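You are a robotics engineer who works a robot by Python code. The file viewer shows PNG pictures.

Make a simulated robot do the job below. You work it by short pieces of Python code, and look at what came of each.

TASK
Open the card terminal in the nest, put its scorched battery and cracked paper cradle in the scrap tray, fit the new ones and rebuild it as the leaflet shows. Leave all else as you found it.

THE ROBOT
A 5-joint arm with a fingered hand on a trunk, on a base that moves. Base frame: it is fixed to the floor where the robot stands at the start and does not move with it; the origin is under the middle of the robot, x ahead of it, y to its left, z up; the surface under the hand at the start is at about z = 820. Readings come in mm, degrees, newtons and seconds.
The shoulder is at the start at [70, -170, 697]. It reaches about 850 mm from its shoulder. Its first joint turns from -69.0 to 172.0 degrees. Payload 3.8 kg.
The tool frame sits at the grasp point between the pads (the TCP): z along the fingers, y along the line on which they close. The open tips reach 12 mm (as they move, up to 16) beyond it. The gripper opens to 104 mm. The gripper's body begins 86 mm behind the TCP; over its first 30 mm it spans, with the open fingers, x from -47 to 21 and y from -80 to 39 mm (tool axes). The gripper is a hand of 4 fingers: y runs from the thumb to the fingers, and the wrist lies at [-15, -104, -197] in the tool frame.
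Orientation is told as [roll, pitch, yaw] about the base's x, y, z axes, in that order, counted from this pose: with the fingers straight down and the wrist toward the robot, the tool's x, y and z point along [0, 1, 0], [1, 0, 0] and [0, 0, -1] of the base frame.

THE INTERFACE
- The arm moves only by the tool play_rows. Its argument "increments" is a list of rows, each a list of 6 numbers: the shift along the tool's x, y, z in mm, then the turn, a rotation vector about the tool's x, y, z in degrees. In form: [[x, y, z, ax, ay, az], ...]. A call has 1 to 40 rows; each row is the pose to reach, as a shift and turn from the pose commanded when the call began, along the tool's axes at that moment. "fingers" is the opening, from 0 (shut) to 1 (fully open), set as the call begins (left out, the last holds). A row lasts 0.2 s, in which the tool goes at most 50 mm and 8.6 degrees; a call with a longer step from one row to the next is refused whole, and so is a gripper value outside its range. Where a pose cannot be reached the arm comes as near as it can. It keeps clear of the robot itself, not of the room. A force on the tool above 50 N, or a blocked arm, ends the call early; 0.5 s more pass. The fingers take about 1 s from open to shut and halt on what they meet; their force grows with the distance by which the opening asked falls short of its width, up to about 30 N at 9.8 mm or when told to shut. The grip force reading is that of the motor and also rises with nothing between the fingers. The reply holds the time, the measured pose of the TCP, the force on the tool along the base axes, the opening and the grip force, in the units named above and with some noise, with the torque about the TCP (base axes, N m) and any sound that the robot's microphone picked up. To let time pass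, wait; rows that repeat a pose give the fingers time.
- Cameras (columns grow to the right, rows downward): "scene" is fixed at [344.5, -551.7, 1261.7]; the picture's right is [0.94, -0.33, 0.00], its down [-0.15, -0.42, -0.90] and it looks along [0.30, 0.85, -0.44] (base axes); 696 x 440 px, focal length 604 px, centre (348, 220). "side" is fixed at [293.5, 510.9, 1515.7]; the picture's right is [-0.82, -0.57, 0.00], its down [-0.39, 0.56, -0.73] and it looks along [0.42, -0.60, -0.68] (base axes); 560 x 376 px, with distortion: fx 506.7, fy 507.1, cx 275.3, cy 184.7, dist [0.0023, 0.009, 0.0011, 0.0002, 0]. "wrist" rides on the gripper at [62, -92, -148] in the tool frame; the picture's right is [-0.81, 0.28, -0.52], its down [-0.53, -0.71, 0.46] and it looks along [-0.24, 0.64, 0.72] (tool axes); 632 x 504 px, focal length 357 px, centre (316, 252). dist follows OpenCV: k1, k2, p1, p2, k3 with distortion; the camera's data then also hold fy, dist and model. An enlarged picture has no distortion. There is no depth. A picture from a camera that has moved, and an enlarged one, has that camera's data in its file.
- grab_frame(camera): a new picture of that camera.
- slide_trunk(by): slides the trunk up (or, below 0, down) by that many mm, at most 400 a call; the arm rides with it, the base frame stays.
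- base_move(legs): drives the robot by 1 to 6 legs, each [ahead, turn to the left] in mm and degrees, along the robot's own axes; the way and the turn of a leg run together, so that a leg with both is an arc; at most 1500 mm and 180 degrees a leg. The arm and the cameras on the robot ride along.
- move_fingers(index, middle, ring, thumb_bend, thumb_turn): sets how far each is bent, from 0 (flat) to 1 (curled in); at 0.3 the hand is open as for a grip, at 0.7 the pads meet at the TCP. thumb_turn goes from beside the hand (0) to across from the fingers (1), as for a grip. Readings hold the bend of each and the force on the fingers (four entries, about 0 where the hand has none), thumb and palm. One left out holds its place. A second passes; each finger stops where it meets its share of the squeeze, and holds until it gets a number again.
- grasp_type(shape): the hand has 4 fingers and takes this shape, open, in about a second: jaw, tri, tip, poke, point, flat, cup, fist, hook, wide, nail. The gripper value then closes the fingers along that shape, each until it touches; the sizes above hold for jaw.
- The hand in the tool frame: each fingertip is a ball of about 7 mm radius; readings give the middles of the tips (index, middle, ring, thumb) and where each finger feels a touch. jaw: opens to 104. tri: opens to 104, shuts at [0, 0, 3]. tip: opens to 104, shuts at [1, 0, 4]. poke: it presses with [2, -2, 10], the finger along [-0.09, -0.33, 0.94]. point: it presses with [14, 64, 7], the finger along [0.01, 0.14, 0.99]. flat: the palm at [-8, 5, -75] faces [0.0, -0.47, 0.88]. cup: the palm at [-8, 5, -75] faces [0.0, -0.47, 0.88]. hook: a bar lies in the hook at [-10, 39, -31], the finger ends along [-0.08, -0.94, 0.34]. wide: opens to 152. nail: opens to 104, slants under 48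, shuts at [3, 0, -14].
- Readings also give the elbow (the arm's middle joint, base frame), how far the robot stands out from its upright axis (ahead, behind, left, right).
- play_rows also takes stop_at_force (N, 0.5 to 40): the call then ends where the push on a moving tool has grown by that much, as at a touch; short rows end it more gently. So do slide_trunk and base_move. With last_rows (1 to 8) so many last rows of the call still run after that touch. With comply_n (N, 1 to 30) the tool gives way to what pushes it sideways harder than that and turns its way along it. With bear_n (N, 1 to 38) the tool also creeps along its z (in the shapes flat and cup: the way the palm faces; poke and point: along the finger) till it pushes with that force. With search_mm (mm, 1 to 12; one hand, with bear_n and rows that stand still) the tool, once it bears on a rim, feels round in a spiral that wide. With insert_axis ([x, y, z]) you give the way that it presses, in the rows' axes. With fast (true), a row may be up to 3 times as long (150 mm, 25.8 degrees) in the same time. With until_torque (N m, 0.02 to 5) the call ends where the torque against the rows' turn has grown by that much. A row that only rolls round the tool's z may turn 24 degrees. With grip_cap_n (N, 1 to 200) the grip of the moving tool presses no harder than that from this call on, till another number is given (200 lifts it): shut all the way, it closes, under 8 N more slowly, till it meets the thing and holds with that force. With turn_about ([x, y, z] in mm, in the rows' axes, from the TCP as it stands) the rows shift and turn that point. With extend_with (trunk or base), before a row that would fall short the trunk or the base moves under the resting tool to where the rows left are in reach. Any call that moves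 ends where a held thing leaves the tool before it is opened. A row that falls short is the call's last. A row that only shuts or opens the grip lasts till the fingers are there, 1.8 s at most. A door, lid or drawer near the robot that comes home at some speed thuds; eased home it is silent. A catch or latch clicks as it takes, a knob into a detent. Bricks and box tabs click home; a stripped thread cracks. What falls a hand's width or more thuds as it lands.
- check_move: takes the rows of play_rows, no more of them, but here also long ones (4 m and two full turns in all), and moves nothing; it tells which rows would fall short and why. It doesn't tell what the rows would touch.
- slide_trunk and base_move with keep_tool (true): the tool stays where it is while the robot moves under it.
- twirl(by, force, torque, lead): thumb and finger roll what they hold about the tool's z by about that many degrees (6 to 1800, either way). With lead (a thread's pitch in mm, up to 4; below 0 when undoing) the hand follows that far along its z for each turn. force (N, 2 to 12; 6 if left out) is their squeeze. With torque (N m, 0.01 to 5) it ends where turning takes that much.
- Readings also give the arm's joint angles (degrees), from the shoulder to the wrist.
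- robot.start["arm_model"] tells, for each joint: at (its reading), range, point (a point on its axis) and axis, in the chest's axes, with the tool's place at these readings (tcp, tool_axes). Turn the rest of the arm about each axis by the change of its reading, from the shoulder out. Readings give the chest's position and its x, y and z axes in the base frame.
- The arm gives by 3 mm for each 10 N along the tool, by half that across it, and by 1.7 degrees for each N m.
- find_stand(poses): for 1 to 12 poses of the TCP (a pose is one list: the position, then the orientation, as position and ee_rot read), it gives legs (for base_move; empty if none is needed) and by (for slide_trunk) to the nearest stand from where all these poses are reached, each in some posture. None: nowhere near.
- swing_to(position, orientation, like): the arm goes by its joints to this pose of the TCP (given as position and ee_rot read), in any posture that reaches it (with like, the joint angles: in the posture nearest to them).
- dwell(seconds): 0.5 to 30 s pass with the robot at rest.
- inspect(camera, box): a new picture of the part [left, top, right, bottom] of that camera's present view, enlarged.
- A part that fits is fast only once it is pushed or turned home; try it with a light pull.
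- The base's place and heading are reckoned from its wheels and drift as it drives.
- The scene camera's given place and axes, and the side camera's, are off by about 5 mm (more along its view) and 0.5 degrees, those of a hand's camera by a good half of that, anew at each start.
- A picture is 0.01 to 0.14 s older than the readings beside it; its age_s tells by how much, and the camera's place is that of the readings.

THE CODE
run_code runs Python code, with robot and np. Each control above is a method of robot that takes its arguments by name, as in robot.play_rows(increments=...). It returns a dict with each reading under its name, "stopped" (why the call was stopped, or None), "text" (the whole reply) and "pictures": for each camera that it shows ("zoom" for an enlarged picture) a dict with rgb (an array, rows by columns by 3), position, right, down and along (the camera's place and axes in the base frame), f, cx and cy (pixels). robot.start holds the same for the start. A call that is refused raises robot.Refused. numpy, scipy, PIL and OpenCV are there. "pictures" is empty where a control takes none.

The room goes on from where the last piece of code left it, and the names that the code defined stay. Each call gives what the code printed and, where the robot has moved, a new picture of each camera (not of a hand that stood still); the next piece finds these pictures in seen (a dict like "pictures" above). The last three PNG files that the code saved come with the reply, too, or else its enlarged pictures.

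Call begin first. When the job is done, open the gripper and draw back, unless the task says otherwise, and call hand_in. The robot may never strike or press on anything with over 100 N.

Request:
begin()

```text
The code runs in /workdir/runs/start0.
time: 0.0
position: [598.3, 3.4, 931.0]
ee_rot: [0.0, 0.0, -0.1]
contact_force: [-0.2, 0.0, 0.4]
moment: [-0.01, -0.01, 0.01]
width: 103.4
finger_force: 0.0
shape: jaw
bend: [0.3, 0.3, 0.3, 0.3, 0.97]
finger forces: [0.1, 0.1, 0.0, 0.1, 0.0, 0.0]
fingertips: [[6.2, 58.2, 3.1], [-10.8, 58.8, 4.2], [-28.2, 58.7, 0.2], [0.3, -58.7, 1.4]]
joint angles: [127.0, -14.8, 0.0, 18.0, 0.0, -108.0, 14.8]
elbow: [313.6, -85.5, 914.4]
trunk travel left (down, up): [-149.0, 791.0]
robot x, y, heading: [2.3, -0.9, 0.1]
stands out: [674.0, 272.0, 309.0, 309.0]
chest position: [0.8, -0.0, 696.3]
chest axes: [[1.0, 0.0, 0.0], [0.0, 1.0, 0.0001], [0.0, -0.0001, 1.0]]
at 0 s; pictures: scene, wrist, side
```

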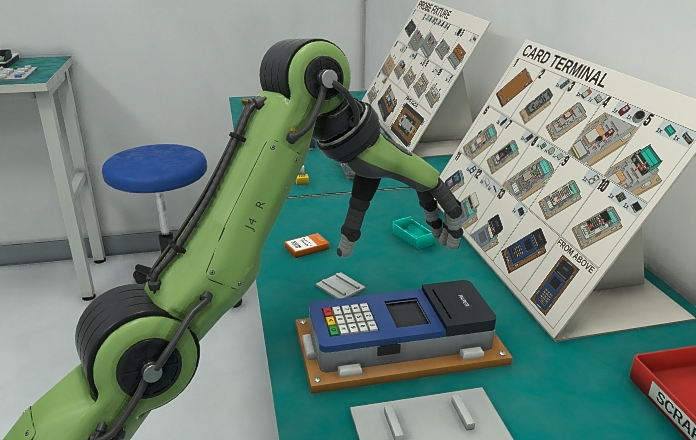

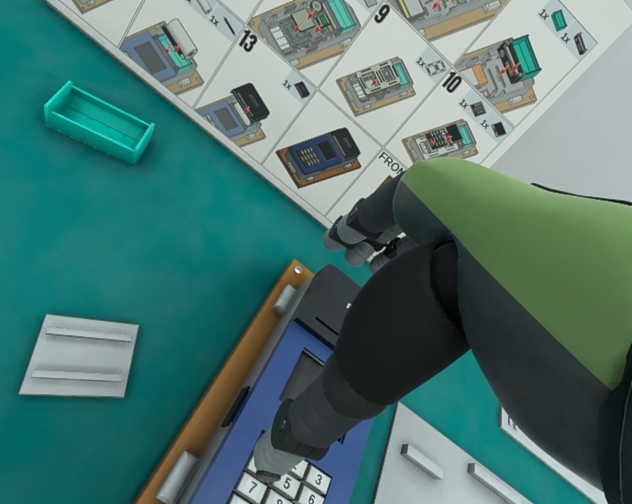

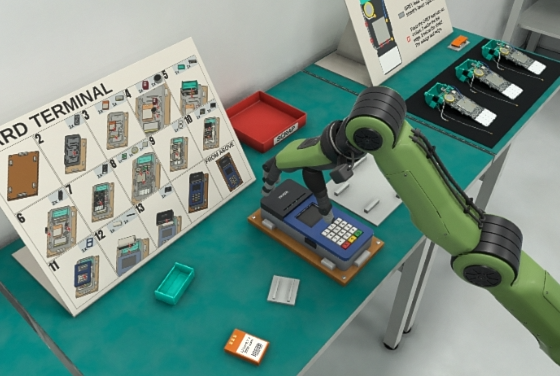

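```python
import numpy as np, cv2, json
from PIL import Image
print(robot.start.keys())
print(robot.start['arm_model'])
def save(pic, name):
    Image.fromarray(np.asarray(pic['rgb']).astype(np.uint8)).save(name)
def zoom(cam, box, name):
    r = robot.inspect(camera=cam, box=box)
    p = r['pictures']['zoom']
    save(p, name)
    return p
p=zoom('side',[0,30,260,320],'z1.png'); print(p['rgb'].shape, {k:v for k,v in p.items() if k!='rgb'})
p=zoom('scene',[430,30,696,340],'z2.png')
p=zoom('side',[330,0,480,100],'z3.png')
```

```text
dict_keys(['stopped', 'text', 'time', 'position', 'ee_rot', 'contact_force', 'moment', 'width', 'finger_force', 'shape', 'bend', 'finger forces', 'fingertips', 'joint angles', 'elbow', 'trunk travel left (down, up)', 'robot x, y, heading', 'stands out', 'chest position', 'chest axes', 'pictures', 'arm_model'])
{'at': [126.98, -14.83, 0.0, 18.01, 0.0, -107.99, 14.83], 'range': [[-66.0, 170.0], [-23.0, 147.0], [0.0, 0.0], [2.0, 144.0], [0.0, 0.0], [-115.0, 115.0], [-172.0, 172.0]], 'point': [[70.0, -100.4, 0.1], [70.0, -169.5, 0.1], [148.6, -143.5, 59.3], [314.3, -82.6, 221.2], [388.1, -58.2, 276.6], [493.8, -11.2, 430.8], [526.9, -11.2, 386.8]], 'axis': [[0.0, -1.0, 0.0001], [0.6016, -0.0001, -0.7988], [0.0, 0.0, 0.0], [0.2045, -0.9667, 0.1541], [0.0, 0.0, 0.0], [0.2045, -0.9667, 0.1541], [0.6018, 0.0, -0.7987]], 'slides': [False, False, False, False, False, False, False], 'tcp': [598.2, 3.8, 233.5], 'tool_axes': [[0.0, 1.0, 0.0], [1.0, 0.0, 0.0], [0.0, 0.0, -1.0]]}
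(375, 560, 3) {'position': array([ 293.5,  510.9, 1515.7]), 'right': array([-0.823 , -0.5681,  0.    ]), 'down': array([-0.3859,  0.5591, -0.7338]), 'along': array([ 0.4168, -0.6039, -0.6794]), 'f': 656.4, 'cx': 370.5, 'cy': 200.4, 'age_s': 0.114}
at 0 s; pictures: z1.png, z2.png, z3.png
```

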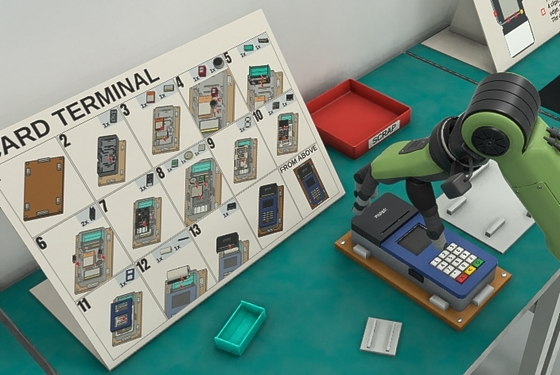

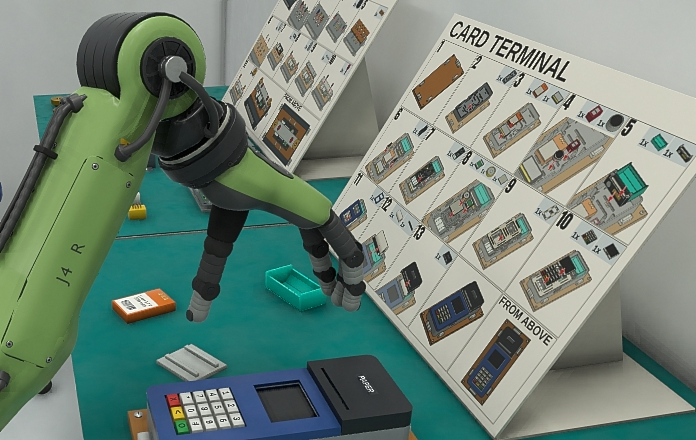

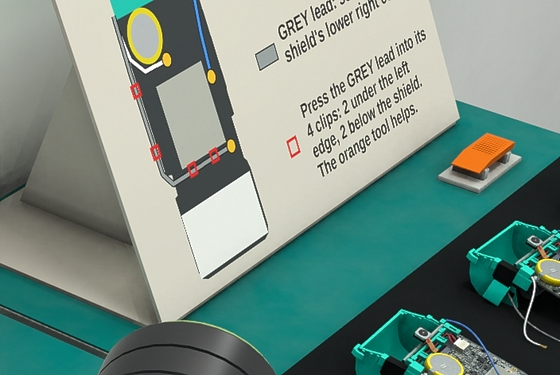

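```python
def zz(cam, cx, cy, w):
    W,H = {'scene':(696,440),'side':(560,376),'wrist':(632,504)}[cam]
    h = w*H/W
    r = robot.inspect(camera=cam, box=[cx-w/2, cy-h/2, cx+w/2, cy+h/2])
    return r['pictures']['zoom']
def mont(pics, name, cols=2):
    ims=[np.asarray(p['rgb']) if isinstance(p,dict) else p for p in pics]
    h=max(i.shape[0] for i in ims); w=max(i.shape[1] for i in ims)
    rows=(len(ims)+cols-1)//cols
    M=np.zeros((rows*h,cols*w,3),np.uint8)
    for k,i in enumerate(ims):
        M[(k//cols)*h:(k//cols)*h+i.shape[0],(k%cols)*w:(k%cols)*w+i.shape[1]]=i
    Image.fromarray(M).save(name)
mont([zz('side',75,150,100),zz('side',120,125,100),zz('side',155,105,100),zz('side',190,90,100)],'z1.png')
mont([zz('side',60,220,100),zz('side',105,195,100),zz('side',145,172,100),zz('side',180,150,100)],'z2.png')
mont([zz('side',212,130,100),zz('side',88,268,100),zz('side',130,248,100),zz('side',168,225,100)],'z3.png')
```

```text
at 0 s; pictures: z1.png, z2.png, z3.png
```

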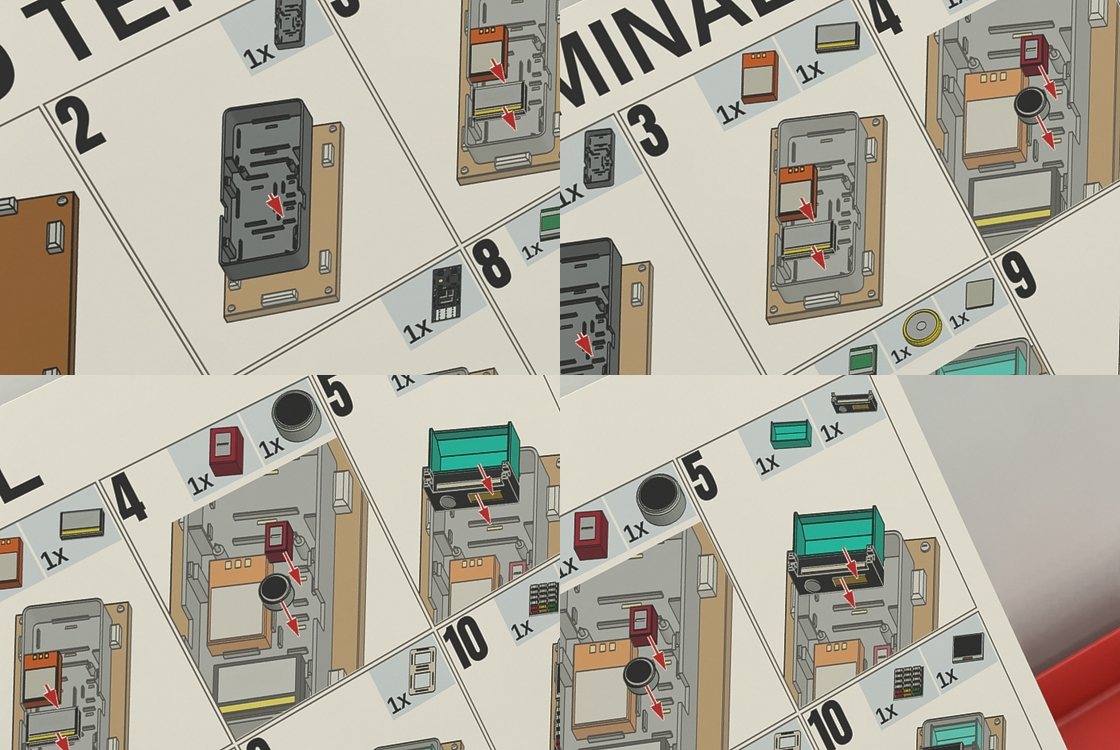

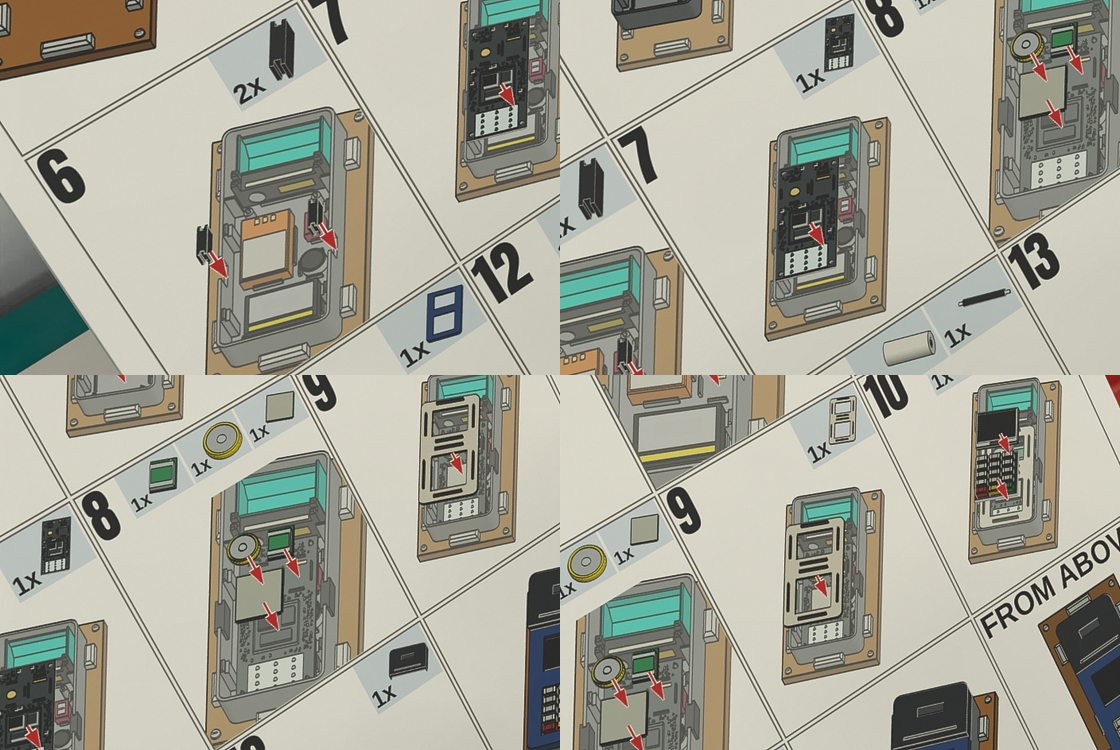

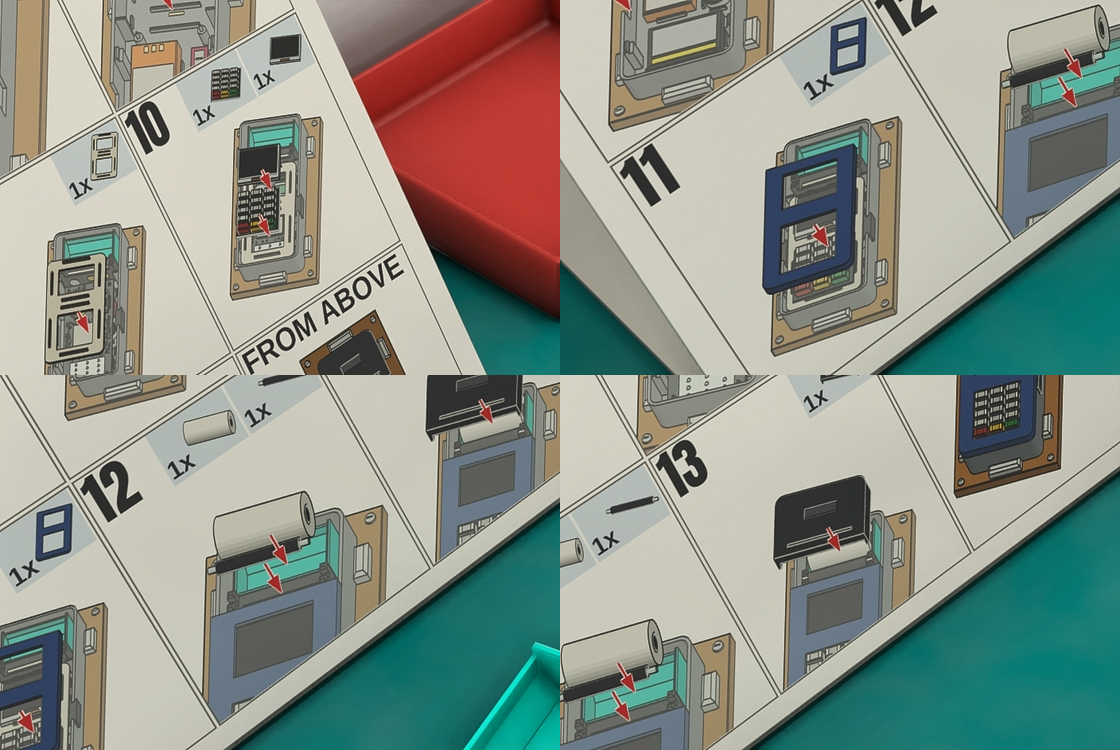

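```python
mont([zz('scene',400,335,240),zz('scene',430,410,180),zz('scene',330,265,120),zz('scene',415,235,120)],'z1.png')
mont([zz('side',315,235,160),zz('side',365,200,130),zz('side',265,320,130),zz('side',175,283,100)],'z2.png')
mont([zz('wrist',80,355,180),zz('wrist',100,120,180),zz('wrist',450,450,200),zz('wrist',270,380,300)],'z3.png')
```

```text
Traceback (most recent call last):
  File "code3", line 2, in <module>
    mont([zz('scene',400,335,240),zz('scene',430,410,180),zz('scene',330,265,120),zz('scene',415,235,120)],'z1.png')
                                  ~~^^^^^^^^^^^^^^^^^^^^^
  File "code2", line 5, in zz
    r = robot.inspect(camera=cam, box=[cx-w/2, cy-h/2, cx+w/2, cy+h/2])
Refused: 466.8965517241379 is not a number from 0 to 440
at 0 s; pictures: 017_zoom.png
```

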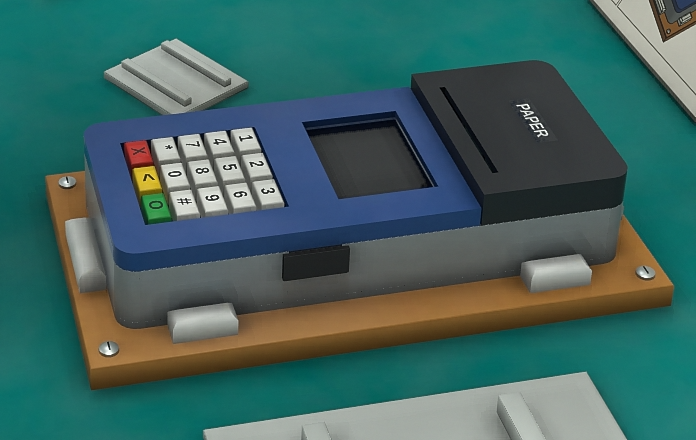

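```python
def zz(cam, cx, cy, w):
    W,H = {'scene':(696,440),'side':(560,376),'wrist':(632,504)}[cam]
    w=min(w,W)
    h = w*H/W
    cx=min(max(cx,w/2),W-w/2); cy=min(max(cy,h/2),H-h/2)
    r = robot.inspect(camera=cam, box=[float(max(0,cx-w/2)), float(max(0,cy-h/2)), float(min(W,cx+w/2)), float(min(H,cy+h/2))])
    return r['pictures']['zoom']
mont([zz('scene',640,400,150),zz('scene',430,410,180),zz('scene',330,265,120),zz('scene',415,235,120)],'z1.png')
mont([zz('side',315,235,160),zz('side',365,200,130),zz('side',265,320,130),zz('side',175,283,100)],'z2.png')
mont([zz('wrist',80,355,180),zz('wrist',100,120,180),zz('wrist',450,450,200),zz('wrist',270,380,300)],'z3.png')
```

```text
at 0 s; pictures: z1.png, z2.png, z3.png
```

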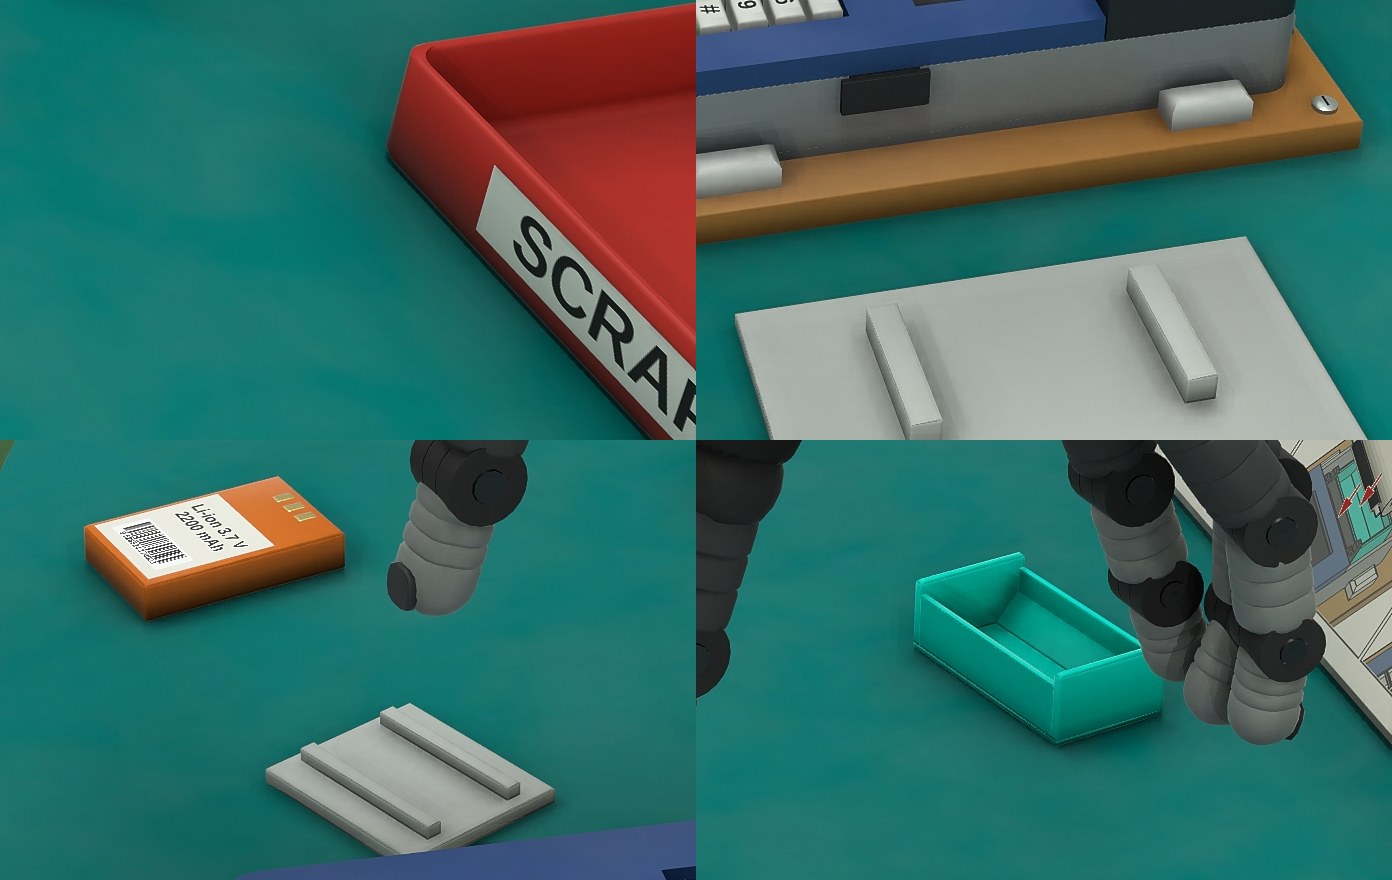

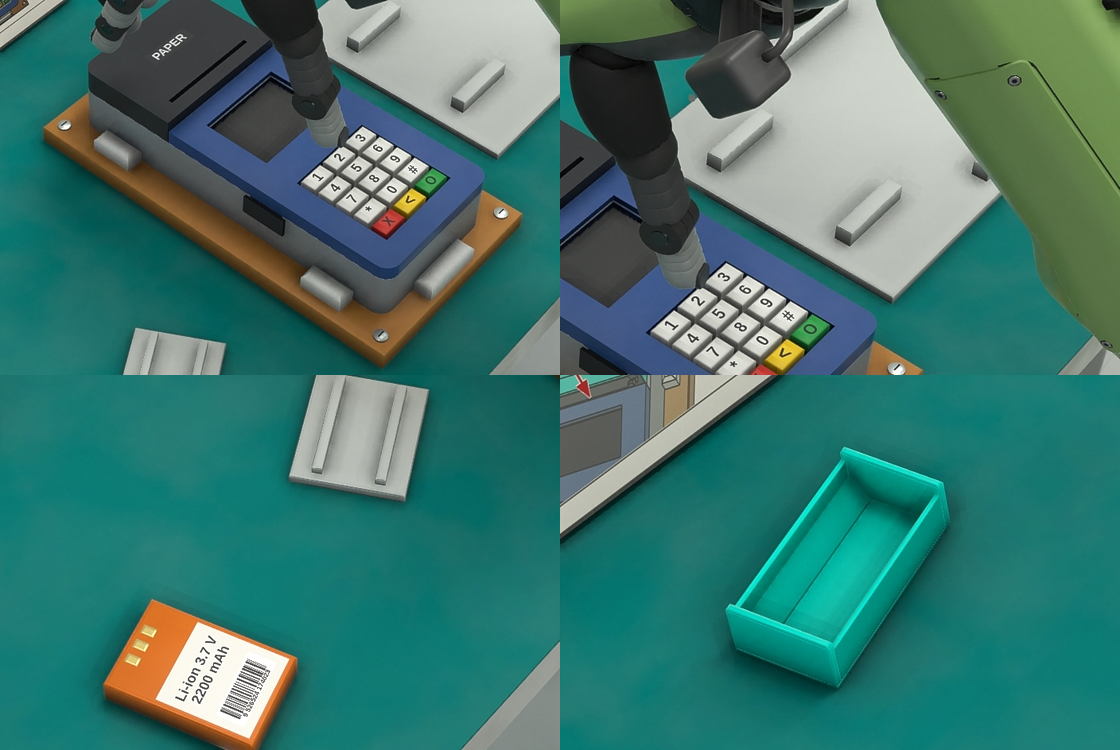

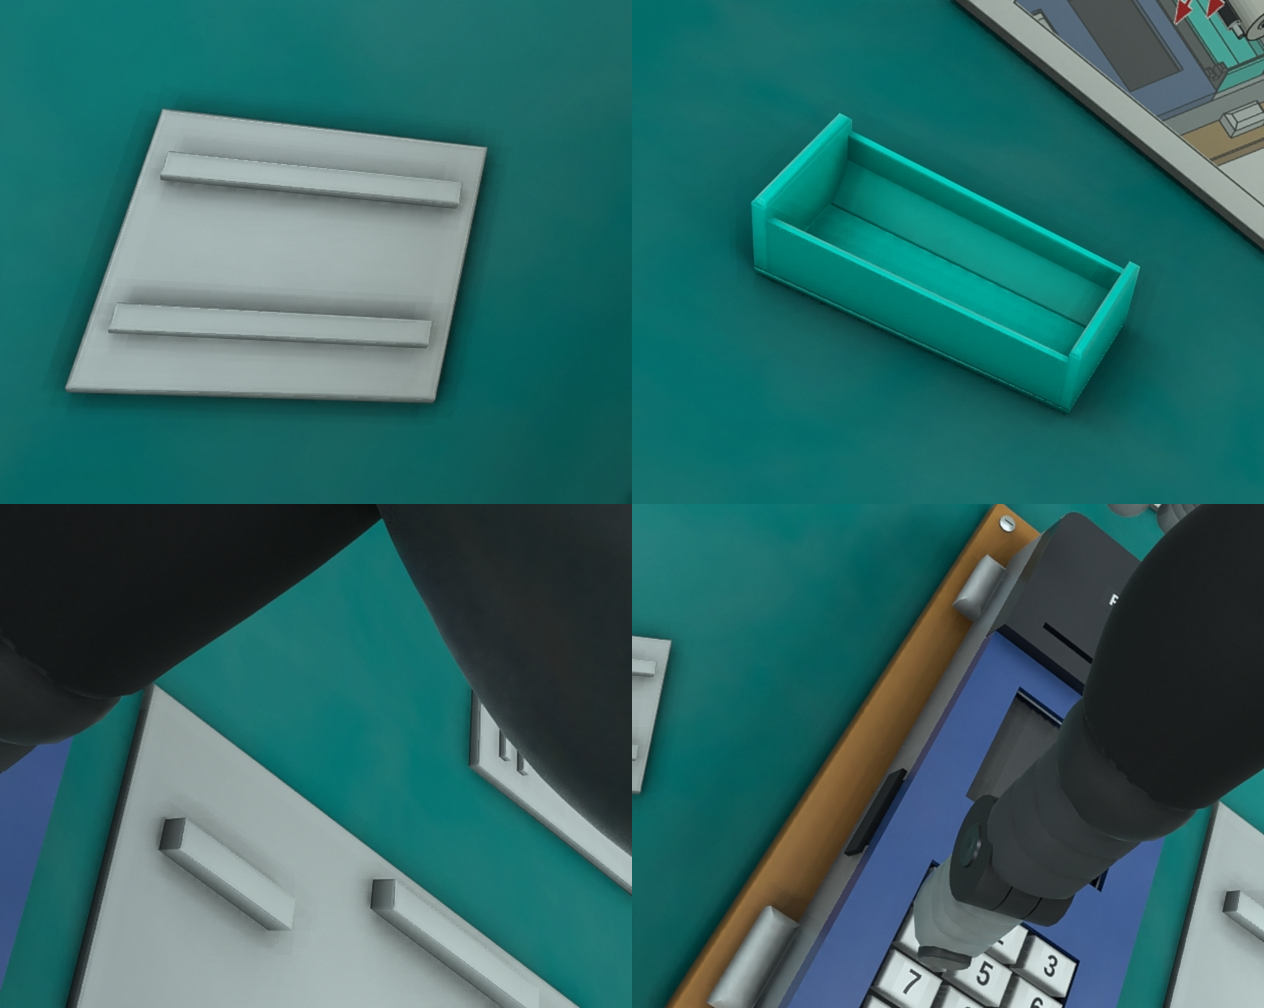

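```python
from scipy.spatial.transform import Rotation as Rot
from scipy.optimize import least_squares
import time as _t
AM=robot.start['arm_model']
R0=np.array([[0,1,0],[1,0,0],[0,0,-1]],float).T   # columns = tool axes
def rpy2R(rpy): return Rot.from_euler('xyz',rpy,degrees=True).as_matrix()@R0
def R2rpy(R): return Rot.from_matrix(R@R0.T).as_euler('xyz',degrees=True)
AT=np.array(AM['at']); PT=np.array(AM['point']); AX=np.array(AM['axis']); RNG=np.array(AM['range'])
JI=[0,1,3,5,6]
def fk(q5, full=False):
    R=np.eye(3); t=np.zeros(3); pts=[]
    for j,qq in zip(JI,q5):
        a=AX[j]/np.linalg.norm(AX[j])
        Rj=Rot.from_rotvec(a*np.radians(qq-AT[j])).as_matrix()
        pts.append(R@PT[j]+t)
        t=t+R@(PT[j]-Rj@PT[j]); R=R@Rj
    p=R@np.array(AM['tcp'])+t; Rt=R@np.array(AM['tool_axes']).T
    return (p,Rt,pts) if full else (p,Rt)
def ik(p,R,x0=None,base=(0,0,0),n=12,seed=0):
    # returns list of (q5,chest z)
    Rb=Rot.from_euler('z',base[2],degrees=True).as_matrix()
    pl=Rb.T@(np.array(p)-np.array([base[0],base[1],0])); Rl=Rb.T@R
    lo=np.r_[RNG[JI,0],547]; hi=np.r_[RNG[JI,1],1487]
    def res(x):
        pp,RR=fk(x[:5]); pp=pp+np.array([0,0,x[5]])
        return np.r_[pp-pl, 200*Rot.from_matrix(RR@Rl.T).as_rotvec()]
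    rng=np.random.default_rng(seed); out=[]
    for k in range(n):
        s=np.clip(x0,lo+1e-3,hi-1e-3) if (x0 is not None and k==0) else rng.uniform(lo,hi)
        r=least_squares(res,s,bounds=(lo,hi),max_nfev=60)
        if np.linalg.norm(r.fun)<0.5 and not any(np.abs(r.x-o).max()<2 for o in out): out.append(r.x)
    return out
np.set_printoptions(precision=1,suppress=True,linewidth=160)
def ray(pic,u,v):
    x=(u-pic['cx'])/pic['f']; y=(v-pic['cy'])/pic.get('fy',pic['f'])
    d=np.array(pic['along'])+x*np.array(pic['right'])+y*np.array(pic['down'])
    return np.array(pic['position'],float), d/np.linalg.norm(d)
def onz(pic,u,v,z):
    o,d=ray(pic,u,v); return o+d*(z-o[2])/d[2]
def proj(pic,P):
    D=np.asarray(P,float)-np.array(pic['position'])
    z=D@np.array(pic['along'])
    return np.stack([pic['cx']+pic['f']*(D@np.array(pic['right']))/z, pic['cy']+pic.get('fy',pic['f'])*(D@np.array(pic['down']))/z],-1)
def tri(obs):
    A=np.zeros((3,3)); b=np.zeros(3)
    for pic,u,v in obs:
        o,d=ray(pic,u,v); M=np.eye(3)-np.outer(d,d); A+=M; b+=M@o
    P=np.linalg.solve(A,b)
    return P,[np.linalg.norm(np.cross(P-ray(pic,u,v)[0],ray(pic,u,v)[1])) for pic,u,v in obs]
def ortho(pic,x0,x1,y0,y1,z,s=2.0,grid=None):
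    # picture up = +x, picture left = +y
    xs=np.arange(x1,x0,-1/s); ys=np.arange(y1,y0,-1/s)
    X,Y=np.meshgrid(xs,ys,indexing='ij')
    uv=proj(pic,np.stack([X,Y,np.full_like(X,z)],-1)).astype(np.float32)
    im=cv2.remap(np.asarray(pic['rgb']),uv[...,0]-0.5,uv[...,1]-0.5,cv2.INTER_CUBIC)
    im=np.ascontiguousarray(im)
    if grid:
        ov=im.copy()
        for x in np.arange(np.ceil(x0/grid)*grid,x1,grid):
            r=int(round((x1-x)*s)); cv2.line(ov,(0,r),(im.shape[1],r),(255,255,0),1)
        for y in np.arange(np.ceil(y0/grid)*grid,y1,grid):
            c=int(round((y1-y)*s)); cv2.line(ov,(c,0),(c,im.shape[0]),(255,255,0),1)
        im=cv2.addWeighted(ov,0.3,im,0.7,0)
        for x in np.arange(np.ceil(x0/grid)*grid,x1,grid):
            r=int(round((x1-x)*s)); cv2.putText(im,'%d'%x,(2,r-2),0,0.38,(255,255,0),1,cv2.LINE_AA)
        for y in np.arange(np.ceil(y0/grid)*grid,y1,grid):
            c=int(round((y1-y)*s)); cv2.putText(im,'%d'%y,(c+2,12),0,0.38,(255,255,0),1,cv2.LINE_AA)
    return im
S0=robot.start['pictures']
for k in S0: print(k,{a:b for a,b in S0[k].items() if a!='rgb'})
mont([ortho(S0['scene'],400,950,-450,400,820,1.3,50)],'z1.png',1)
mont([ortho(S0['side'],400,950,-450,400,820,1.3,50)],'z2.png',1)
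for yaw in [-120,-90,-60,-30,0,30,60,90,120]:
    print(yaw, ik([620,-20,880],rpy2R([0,0,yaw])))
```

```text
scene {'position': array([ 344.5, -551.7, 1261.7]), 'right': array([ 0.9, -0.3,  0. ]), 'down': array([-0.1, -0.4, -0.9]), 'along': array([ 0.3,  0.8, -0.4]), 'f': 604.4, 'cx': 348.0, 'cy': 220.0, 'age_s': 0.082}
wrist {'position': array([ 506.1,   65. , 1078.6]), 'right': array([ 0.3, -0.8,  0.5]), 'down': array([-0.7, -0.5, -0.5]), 'along': array([ 0.6, -0.2, -0.7]), 'f': 356.8, 'cx': 316.0, 'cy': 252.0, 'age_s': 0.034}
side {'position': array([ 293.5,  510.9, 1515.7]), 'right': array([-0.8, -0.6,  0. ]), 'down': array([-0.4,  0.6, -0.7]), 'along': array([ 0.4, -0.6, -0.7]), 'f': 506.7, 'cx': 275.3, 'cy': 184.7, 'fy': 507.1, 'dist': array([0., 0., 0., 0., 0.]), 'model': 'radial', 'age_s': 0.114}
-120 []
-90 []
-60 []
-30 []
0 []
30 []
60 []
90 []
120 []
at 0 s; pictures: z1.png, z2.png
```

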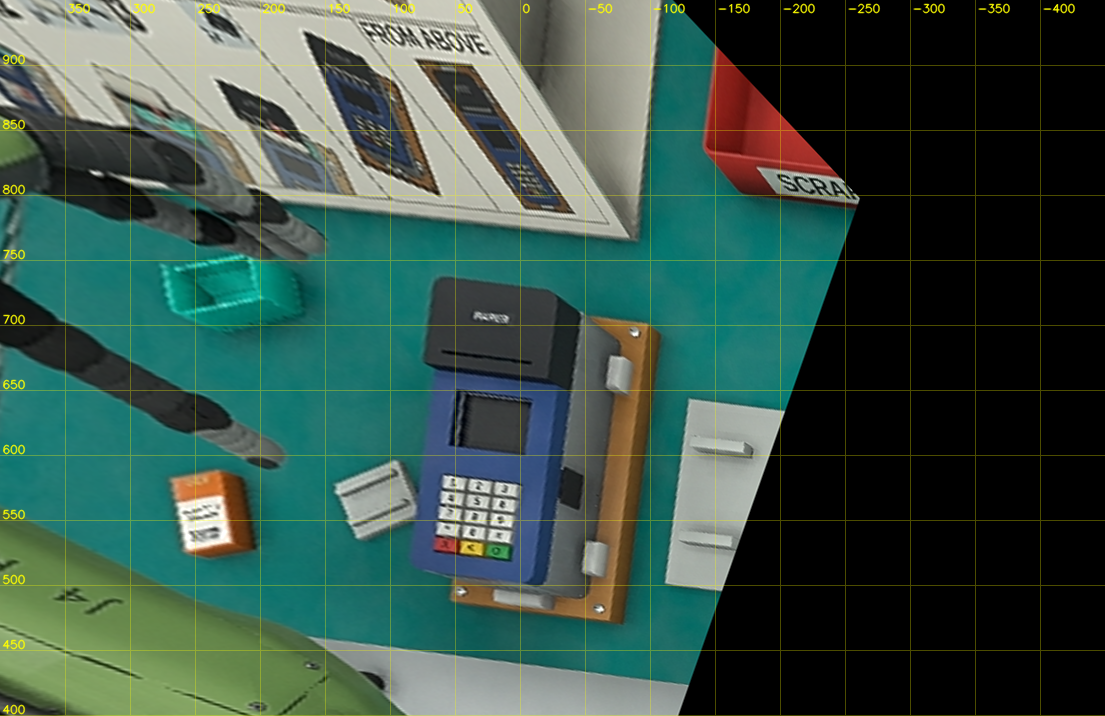

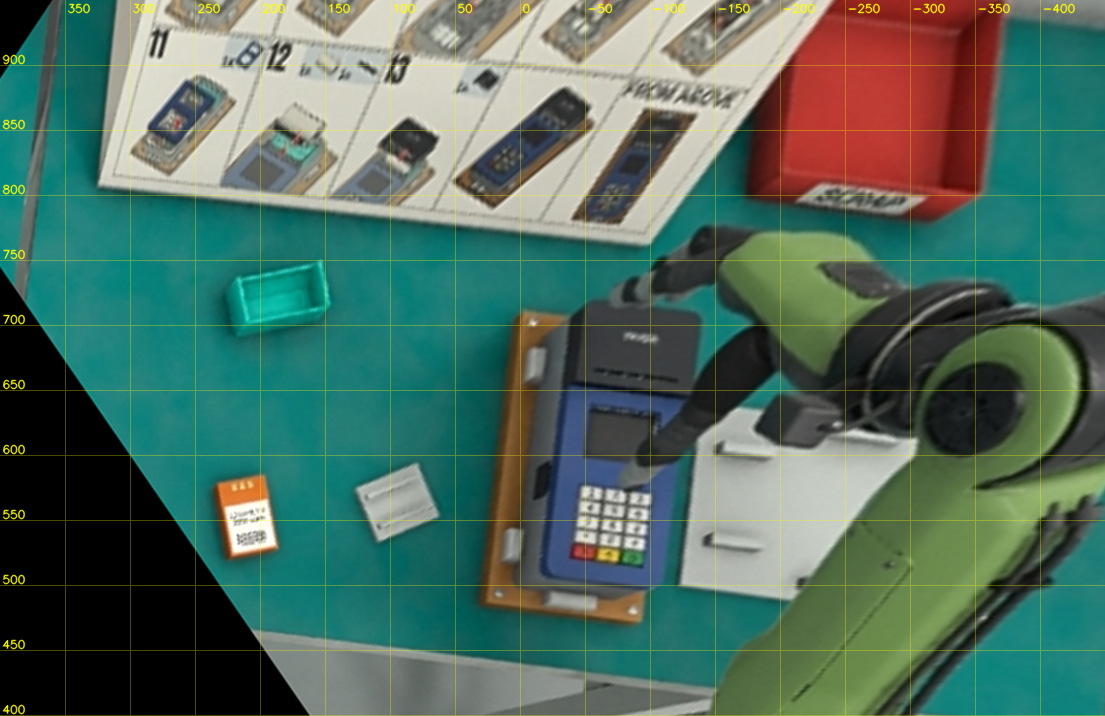

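```python
np.set_printoptions(precision=2,suppress=True,linewidth=160)
print(fk(AT[JI]))
def ikres(p,R,x0,base=(0,0,0),w=200):
    Rb=Rot.from_euler('z',base[2],degrees=True).as_matrix()
    pl=Rb.T@(np.array(p)-np.array([base[0],base[1],0])); Rl=Rb.T@R
    lo=np.r_[RNG[JI,0],547]; hi=np.r_[RNG[JI,1],1487]
    def res(x):
        pp,RR=fk(x[:5]); pp=pp+np.array([0,0,x[5]])
        return np.r_[pp-pl, w*Rot.from_matrix(RR@Rl.T).as_rotvec()]
    r=least_squares(res,np.clip(x0,lo+1e-3,hi-1e-3),bounds=(lo,hi),max_nfev=200)
    return r.x,r.fun
x0=np.r_[AT[JI],696.3]
for p in [[598.3,3.4,931],[620,-20,880],[600,-20,880],[550,-20,880],[620,-100,880]]:
    print(p,*ikres(p,rpy2R([0,0,0]),x0))
for yaw in [-120,-90,-60,-30,-10,10,30,60,90,120]:
    print(yaw,*ikres([620,-40,880],rpy2R([0,0,yaw]),x0))
for yaw in [-90,-45,-6,45,84]:
    print(yaw, robot.find_stand(poses=[[620,-40,880,0,0,yaw]])['text'])
```

```text
(array([598.2,   3.8, 233.5]), array([[ 0.,  1.,  0.],
       [ 1.,  0.,  0.],
       [ 0.,  0., -1.]]))
[598.3, 3.4, 931] [ 126.98  -14.79   18.01 -107.99   14.79  697.45] [-0.  0.  0. -0. -0.  0.]
[620, -20, 880] [ 126.98  -12.48   13.29 -103.27   12.48  659.08] [ 0. -0. -0.  0.  0.  0.]
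[600, -20, 880] [ 126.98  -12.58   18.76 -108.74   12.58  640.61] [ 0. -0. -0.  0.  0.  0.]
[550, -20, 880] [ 132.92  -13.06   19.29 -115.     12.98  597.77] [ 0.89 -0.01 -0.   -3.64 -1.25 -2.67]
[620, -100, 880] [ 126.95   -5.04   16.1  -106.06    5.04  642.08] [ 0.  0.  0.  0. -0.  0.]
-120 [  90.27  -13.43    2.   -115.    139.33 1084.53] [  3.95  14.46   0.    83.82   4.04 -36.74]
-90 [ 114.28  -12.32    2.   -115.     99.97  842.31] [ 22.37  20.76  -0.   112.34  -4.2    6.32]
-60 [ 127.6   -10.83    2.   -112.21   65.64  712.39] [-10.26  10.97   0.    92.73   8.6   27.54]
-30 [ 131.77  -10.23    2.   -102.4    35.16  665.46] [-4.95  2.8   0.   46.85  5.31 28.25]
-10 [132.54 -10.6    2.   -98.57  18.59 655.76] [-1.52  0.45 -0.   13.56  1.71  9.77]
10 [ 112.6   -11.03   39.98 -115.      2.6   685.3 ] [ 2.67  1.44 -0.   -8.93 -2.6  -6.52]
30 [ 104.91  -12.66   47.3  -115.    -12.76  729.44] [ 16.37   9.22  -0.   -35.98 -12.31 -26.19]
60 [  42.35  -16.05   86.17 -103.37  -48.8  1158.07] [ -9.12  17.15  -0.   -51.31 -12.69 -22.97]
90 [  44.16  -16.49   71.01 -104.69  -77.88 1217.5 ] [-16.59  19.53   0.   -80.51 -28.   -15.51]
120 [  51.09  -15.58   50.96 -108.58 -109.18 1249.85] [-22.25  10.03  -0.   -81.26 -41.15   8.62]
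-90 legs: None
by: None
-45 legs: None
by: None
-6 legs: [[0.0, -90.0], [-150.0, 0.0], [0.0, 90.0]]
by: 400.0
45 legs: [[0.0, 45.0], [106.1, 0.0], [0.0, -30.0]]
by: 400.0
84 legs: [[0.0, 33.7], [270.4, 0.0], [0.0, -18.7]]
by: 0.0
at 0 s; pictures: scene, wrist, side
```

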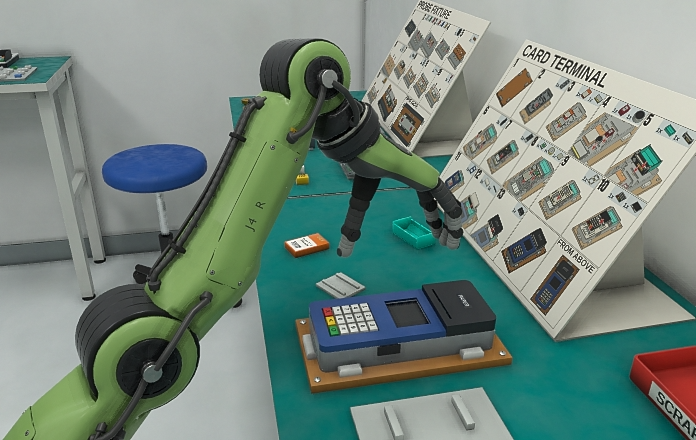

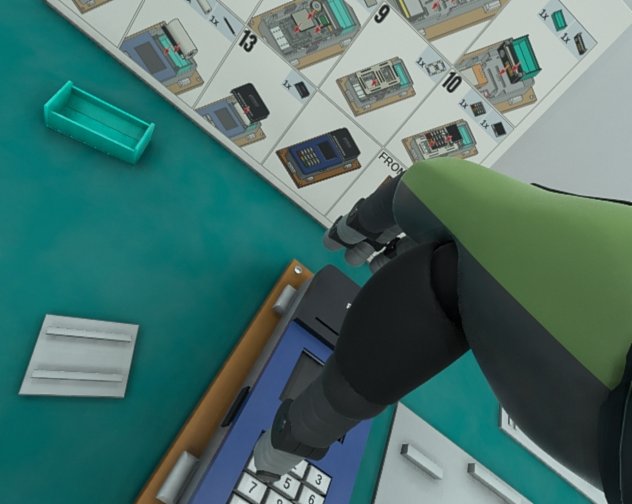

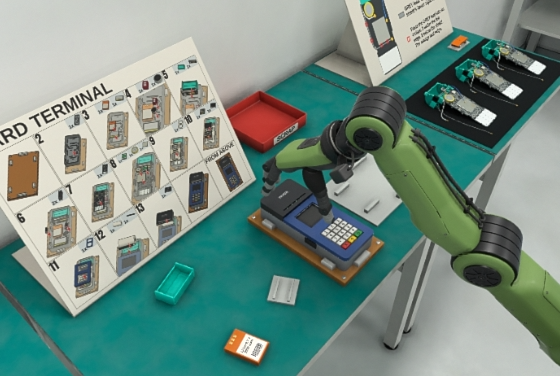

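```python
def show(r,keys=('position','ee_rot','contact_force','moment','width','finger_force','joint angles','chest position','robot x, y, heading','stopped')):
    print(' | '.join('%s %s'%(k.split()[0],r.get(k)) for k in keys))
r=robot.slide_trunk(by=330); print(r['text'])
```

```text
time: 4.2
position: [598.7, 5.6, 1258.8]
ee_rot: [0.0, -0.1, -0.1]
contact_force: [-1.0, 0.0, -0.9]
moment: [-0.03, 0.01, -0.03]
width: 103.4
finger_force: 0.0
shape: jaw
bend: [0.3, 0.3, 0.3, 0.3, 0.97]
finger forces: [0.0, 0.1, 0.0, 0.0, 0.1, 0.1]
fingertips: [[6.2, 58.2, 3.1], [-10.8, 58.8, 4.2], [-28.2, 58.7, 0.2], [0.3, -58.7, 1.4]]
joint angles: [127.2, -14.9, 0.0, 17.6, 0.0, -107.7, 14.9]
elbow: [314.1, -82.4, 1246.1]
trunk travel left (down, up): [-479.0, 461.0]
robot x, y, heading: [2.3, -0.9, 0.1]
stands out: [674.0, 272.0, 309.0, 309.0]
chest position: [-0.0, -1.5, 1025.1]
chest axes: [[1.0, 0.0, 0.0001], [0.0, 1.0, 0.0], [-0.0001, 0.0, 1.0]]
at 4 s; pictures: scene, wrist, side
```

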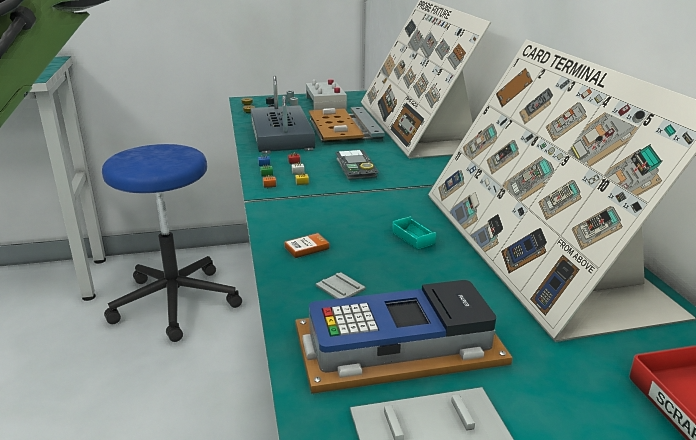

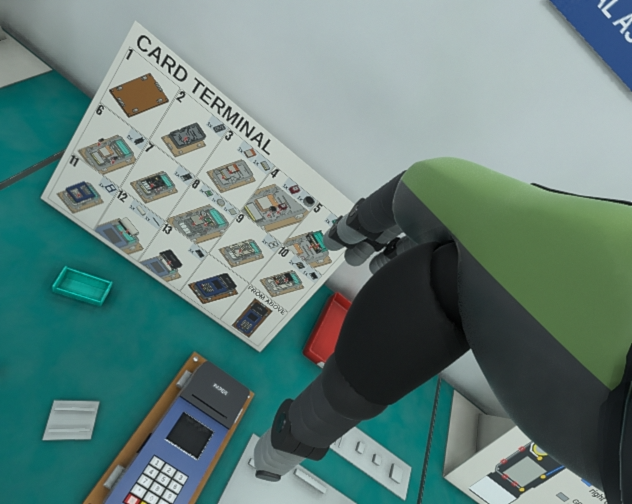

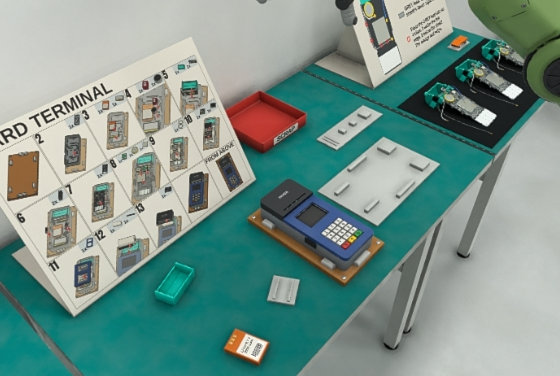

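```python
V1=dict(seen)
a=zz('side',365,160,190); b=zz('side',350,128,95); c=zz('side',380,180,140); d=zz('wrist',370,455,130)
mont([a,b,c,d],'z1.png')
big=zz('side',340,185,260)
mont([ortho(big,400,950,-550,100,823,1.8,50)],'z2.png',1)
```

```text
at 4 s; pictures: z1.png, z2.png
```

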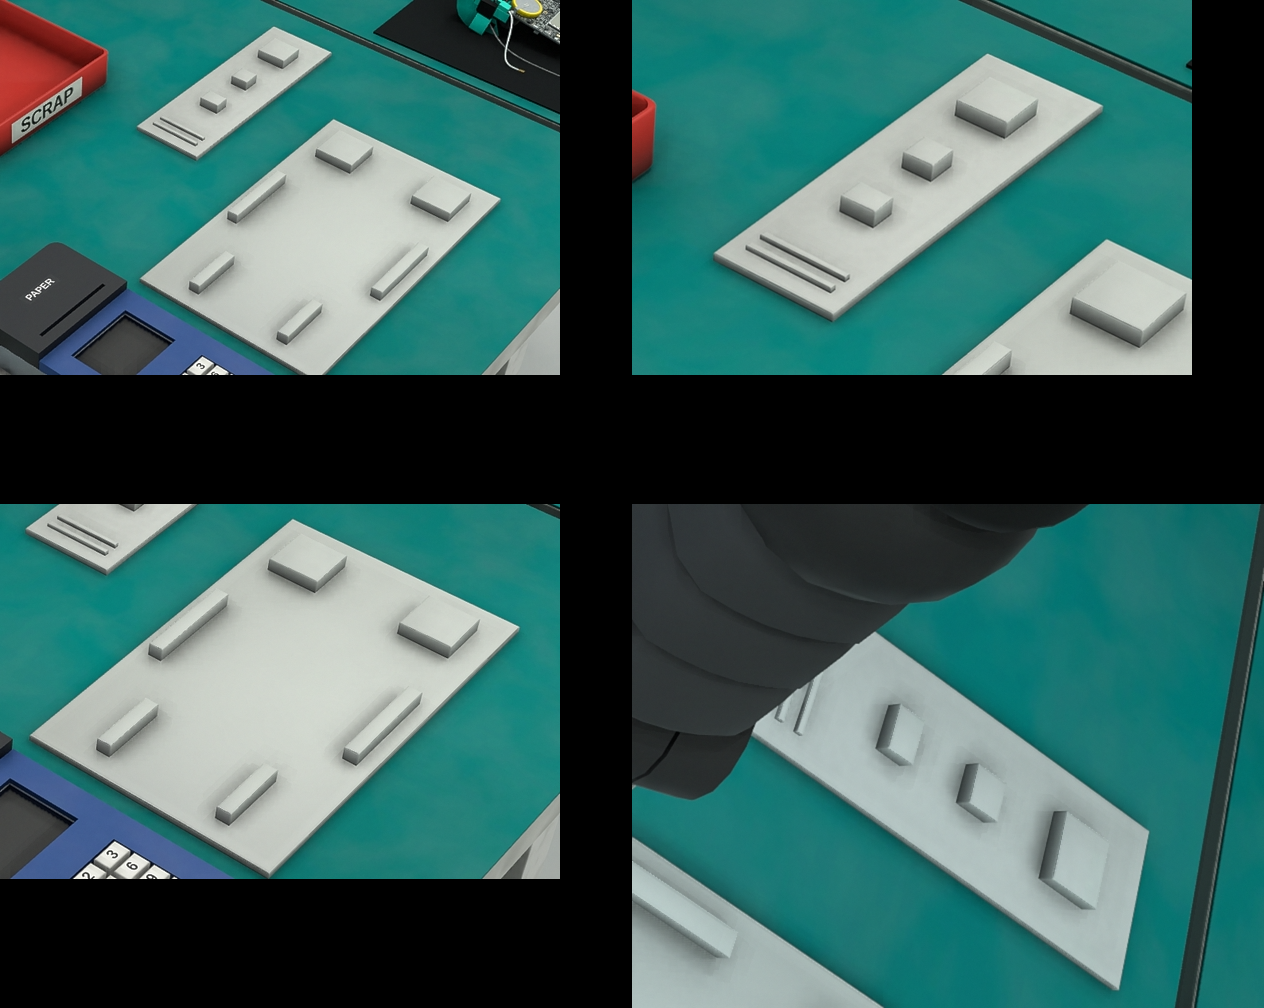

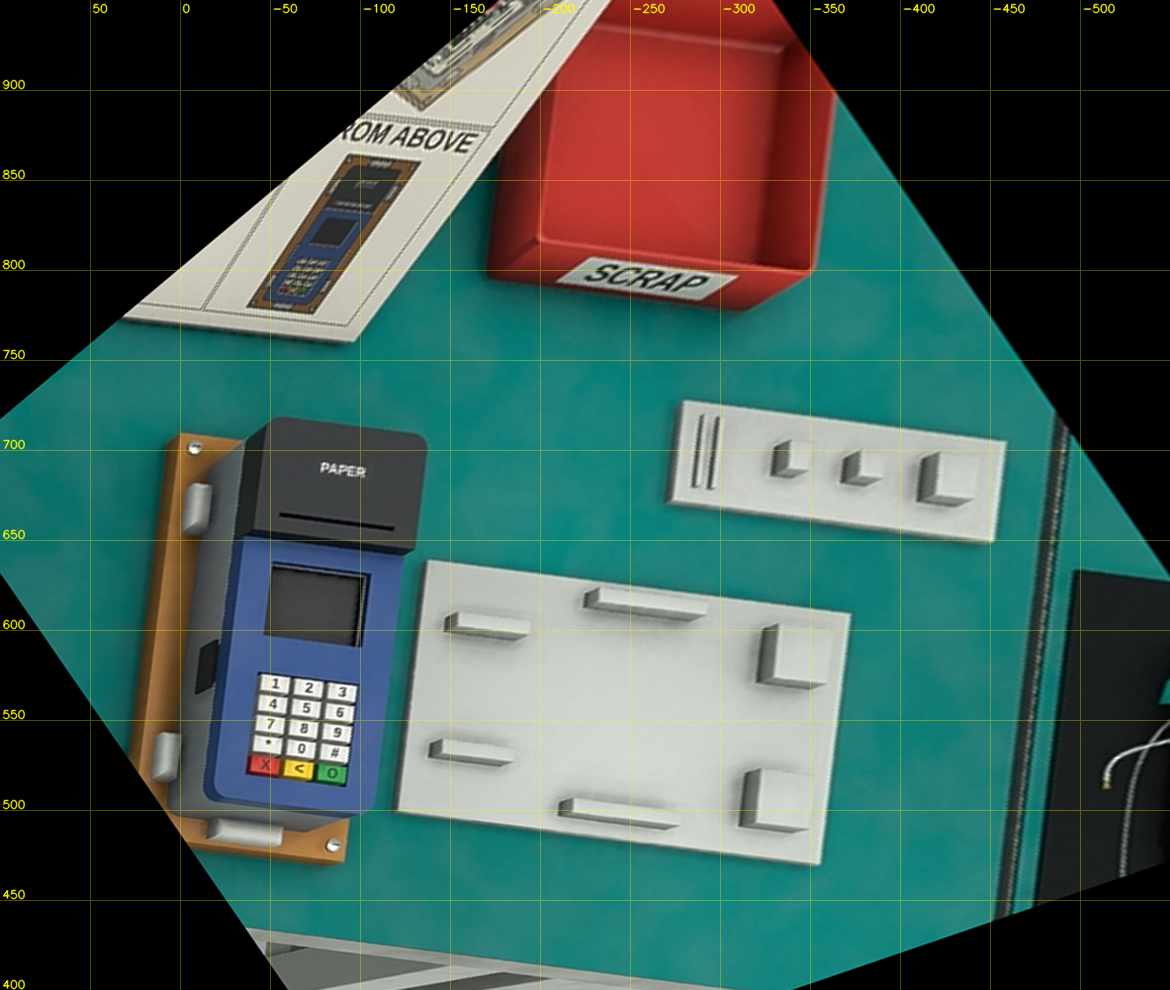

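```python
sc=V1['scene']; sd=V1['side']; wr=V1['wrist']
TL,e1=tri([(sc,528,41),(wr,136,21)]); BL,e2=tri([(sc,429,196),(sd,73,316),(wr,41,200)]); BR,e3=tri([(sc,555,338),(sd,255,180),(wr,259,351)])
print(TL,e1,BL,e2,BR,e3)
ex=(BR-BL); ey=(TL-BL); print(np.linalg.norm(ex),np.linalg.norm(ey),ex@ey/np.linalg.norm(ex)/np.linalg.norm(ey))
def panel(cam,base,u0,u1,v0,v1,s=7):
    cs=np.array([BL+ex*u+ey*v for u in (u0,u1) for v in (v0,v1)])
    uv=proj(base,cs); c=(uv.min(0)+uv.max(0))/2; W,H={'scene':(696,440),'side':(560,376),'wrist':(632,504)}[cam]
    w=max(np.ptp(uv[:,0]),np.ptp(uv[:,1])*W/H)
    p=zz(cam,c[0],c[1],w)
    nu=int((u1-u0)*np.linalg.norm(ex)*s); nv=int((v1-v0)*np.linalg.norm(ey)*s)
    U,V=np.meshgrid(np.linspace(u0,u1,nu),np.linspace(v1,v0,nv))
    q=proj(p,BL+U[...,None]*ex+V[...,None]*ey).astype(np.float32)
    return cv2.remap(np.asarray(p['rgb']),q[...,0],q[...,1],cv2.INTER_CUBIC)
def pn(k,cam='wrist',s=6.5):
    i=(k-1)%5; j=(k-1)//5
    return panel(cam,V1[cam],0.015+i*0.194,0.015+(i+1)*0.194,0.88-(j+1)*0.285,0.88-j*0.285,s)
mont([pn(2),pn(3),pn(4),pn(5,'scene')],'z1.png')
mont([pn(6),pn(7),pn(8),pn(9)],'z2.png')
mont([pn(10),pn(11),pn(12),pn(13)],'z3.png')
```

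```text
[ 952.92  300.9  1090.67] [np.float64(0.07938893357236464), np.float64(0.0793889335720234)] [804.8  323.72 825.96] [np.float64(2.5168263146021608), np.float64(2.972296978103896), np.float64(4.599131395787806)] [758.9  -94.18 827.  ] [np.float64(2.6112513065811367), np.float64(3.5747419491095207), np.float64(3.8166643081975105)]
420.40662811836256 304.1947603257799 0.023554151523745983
at 4 s; pictures: z1.png, z2.png, z3.png
```

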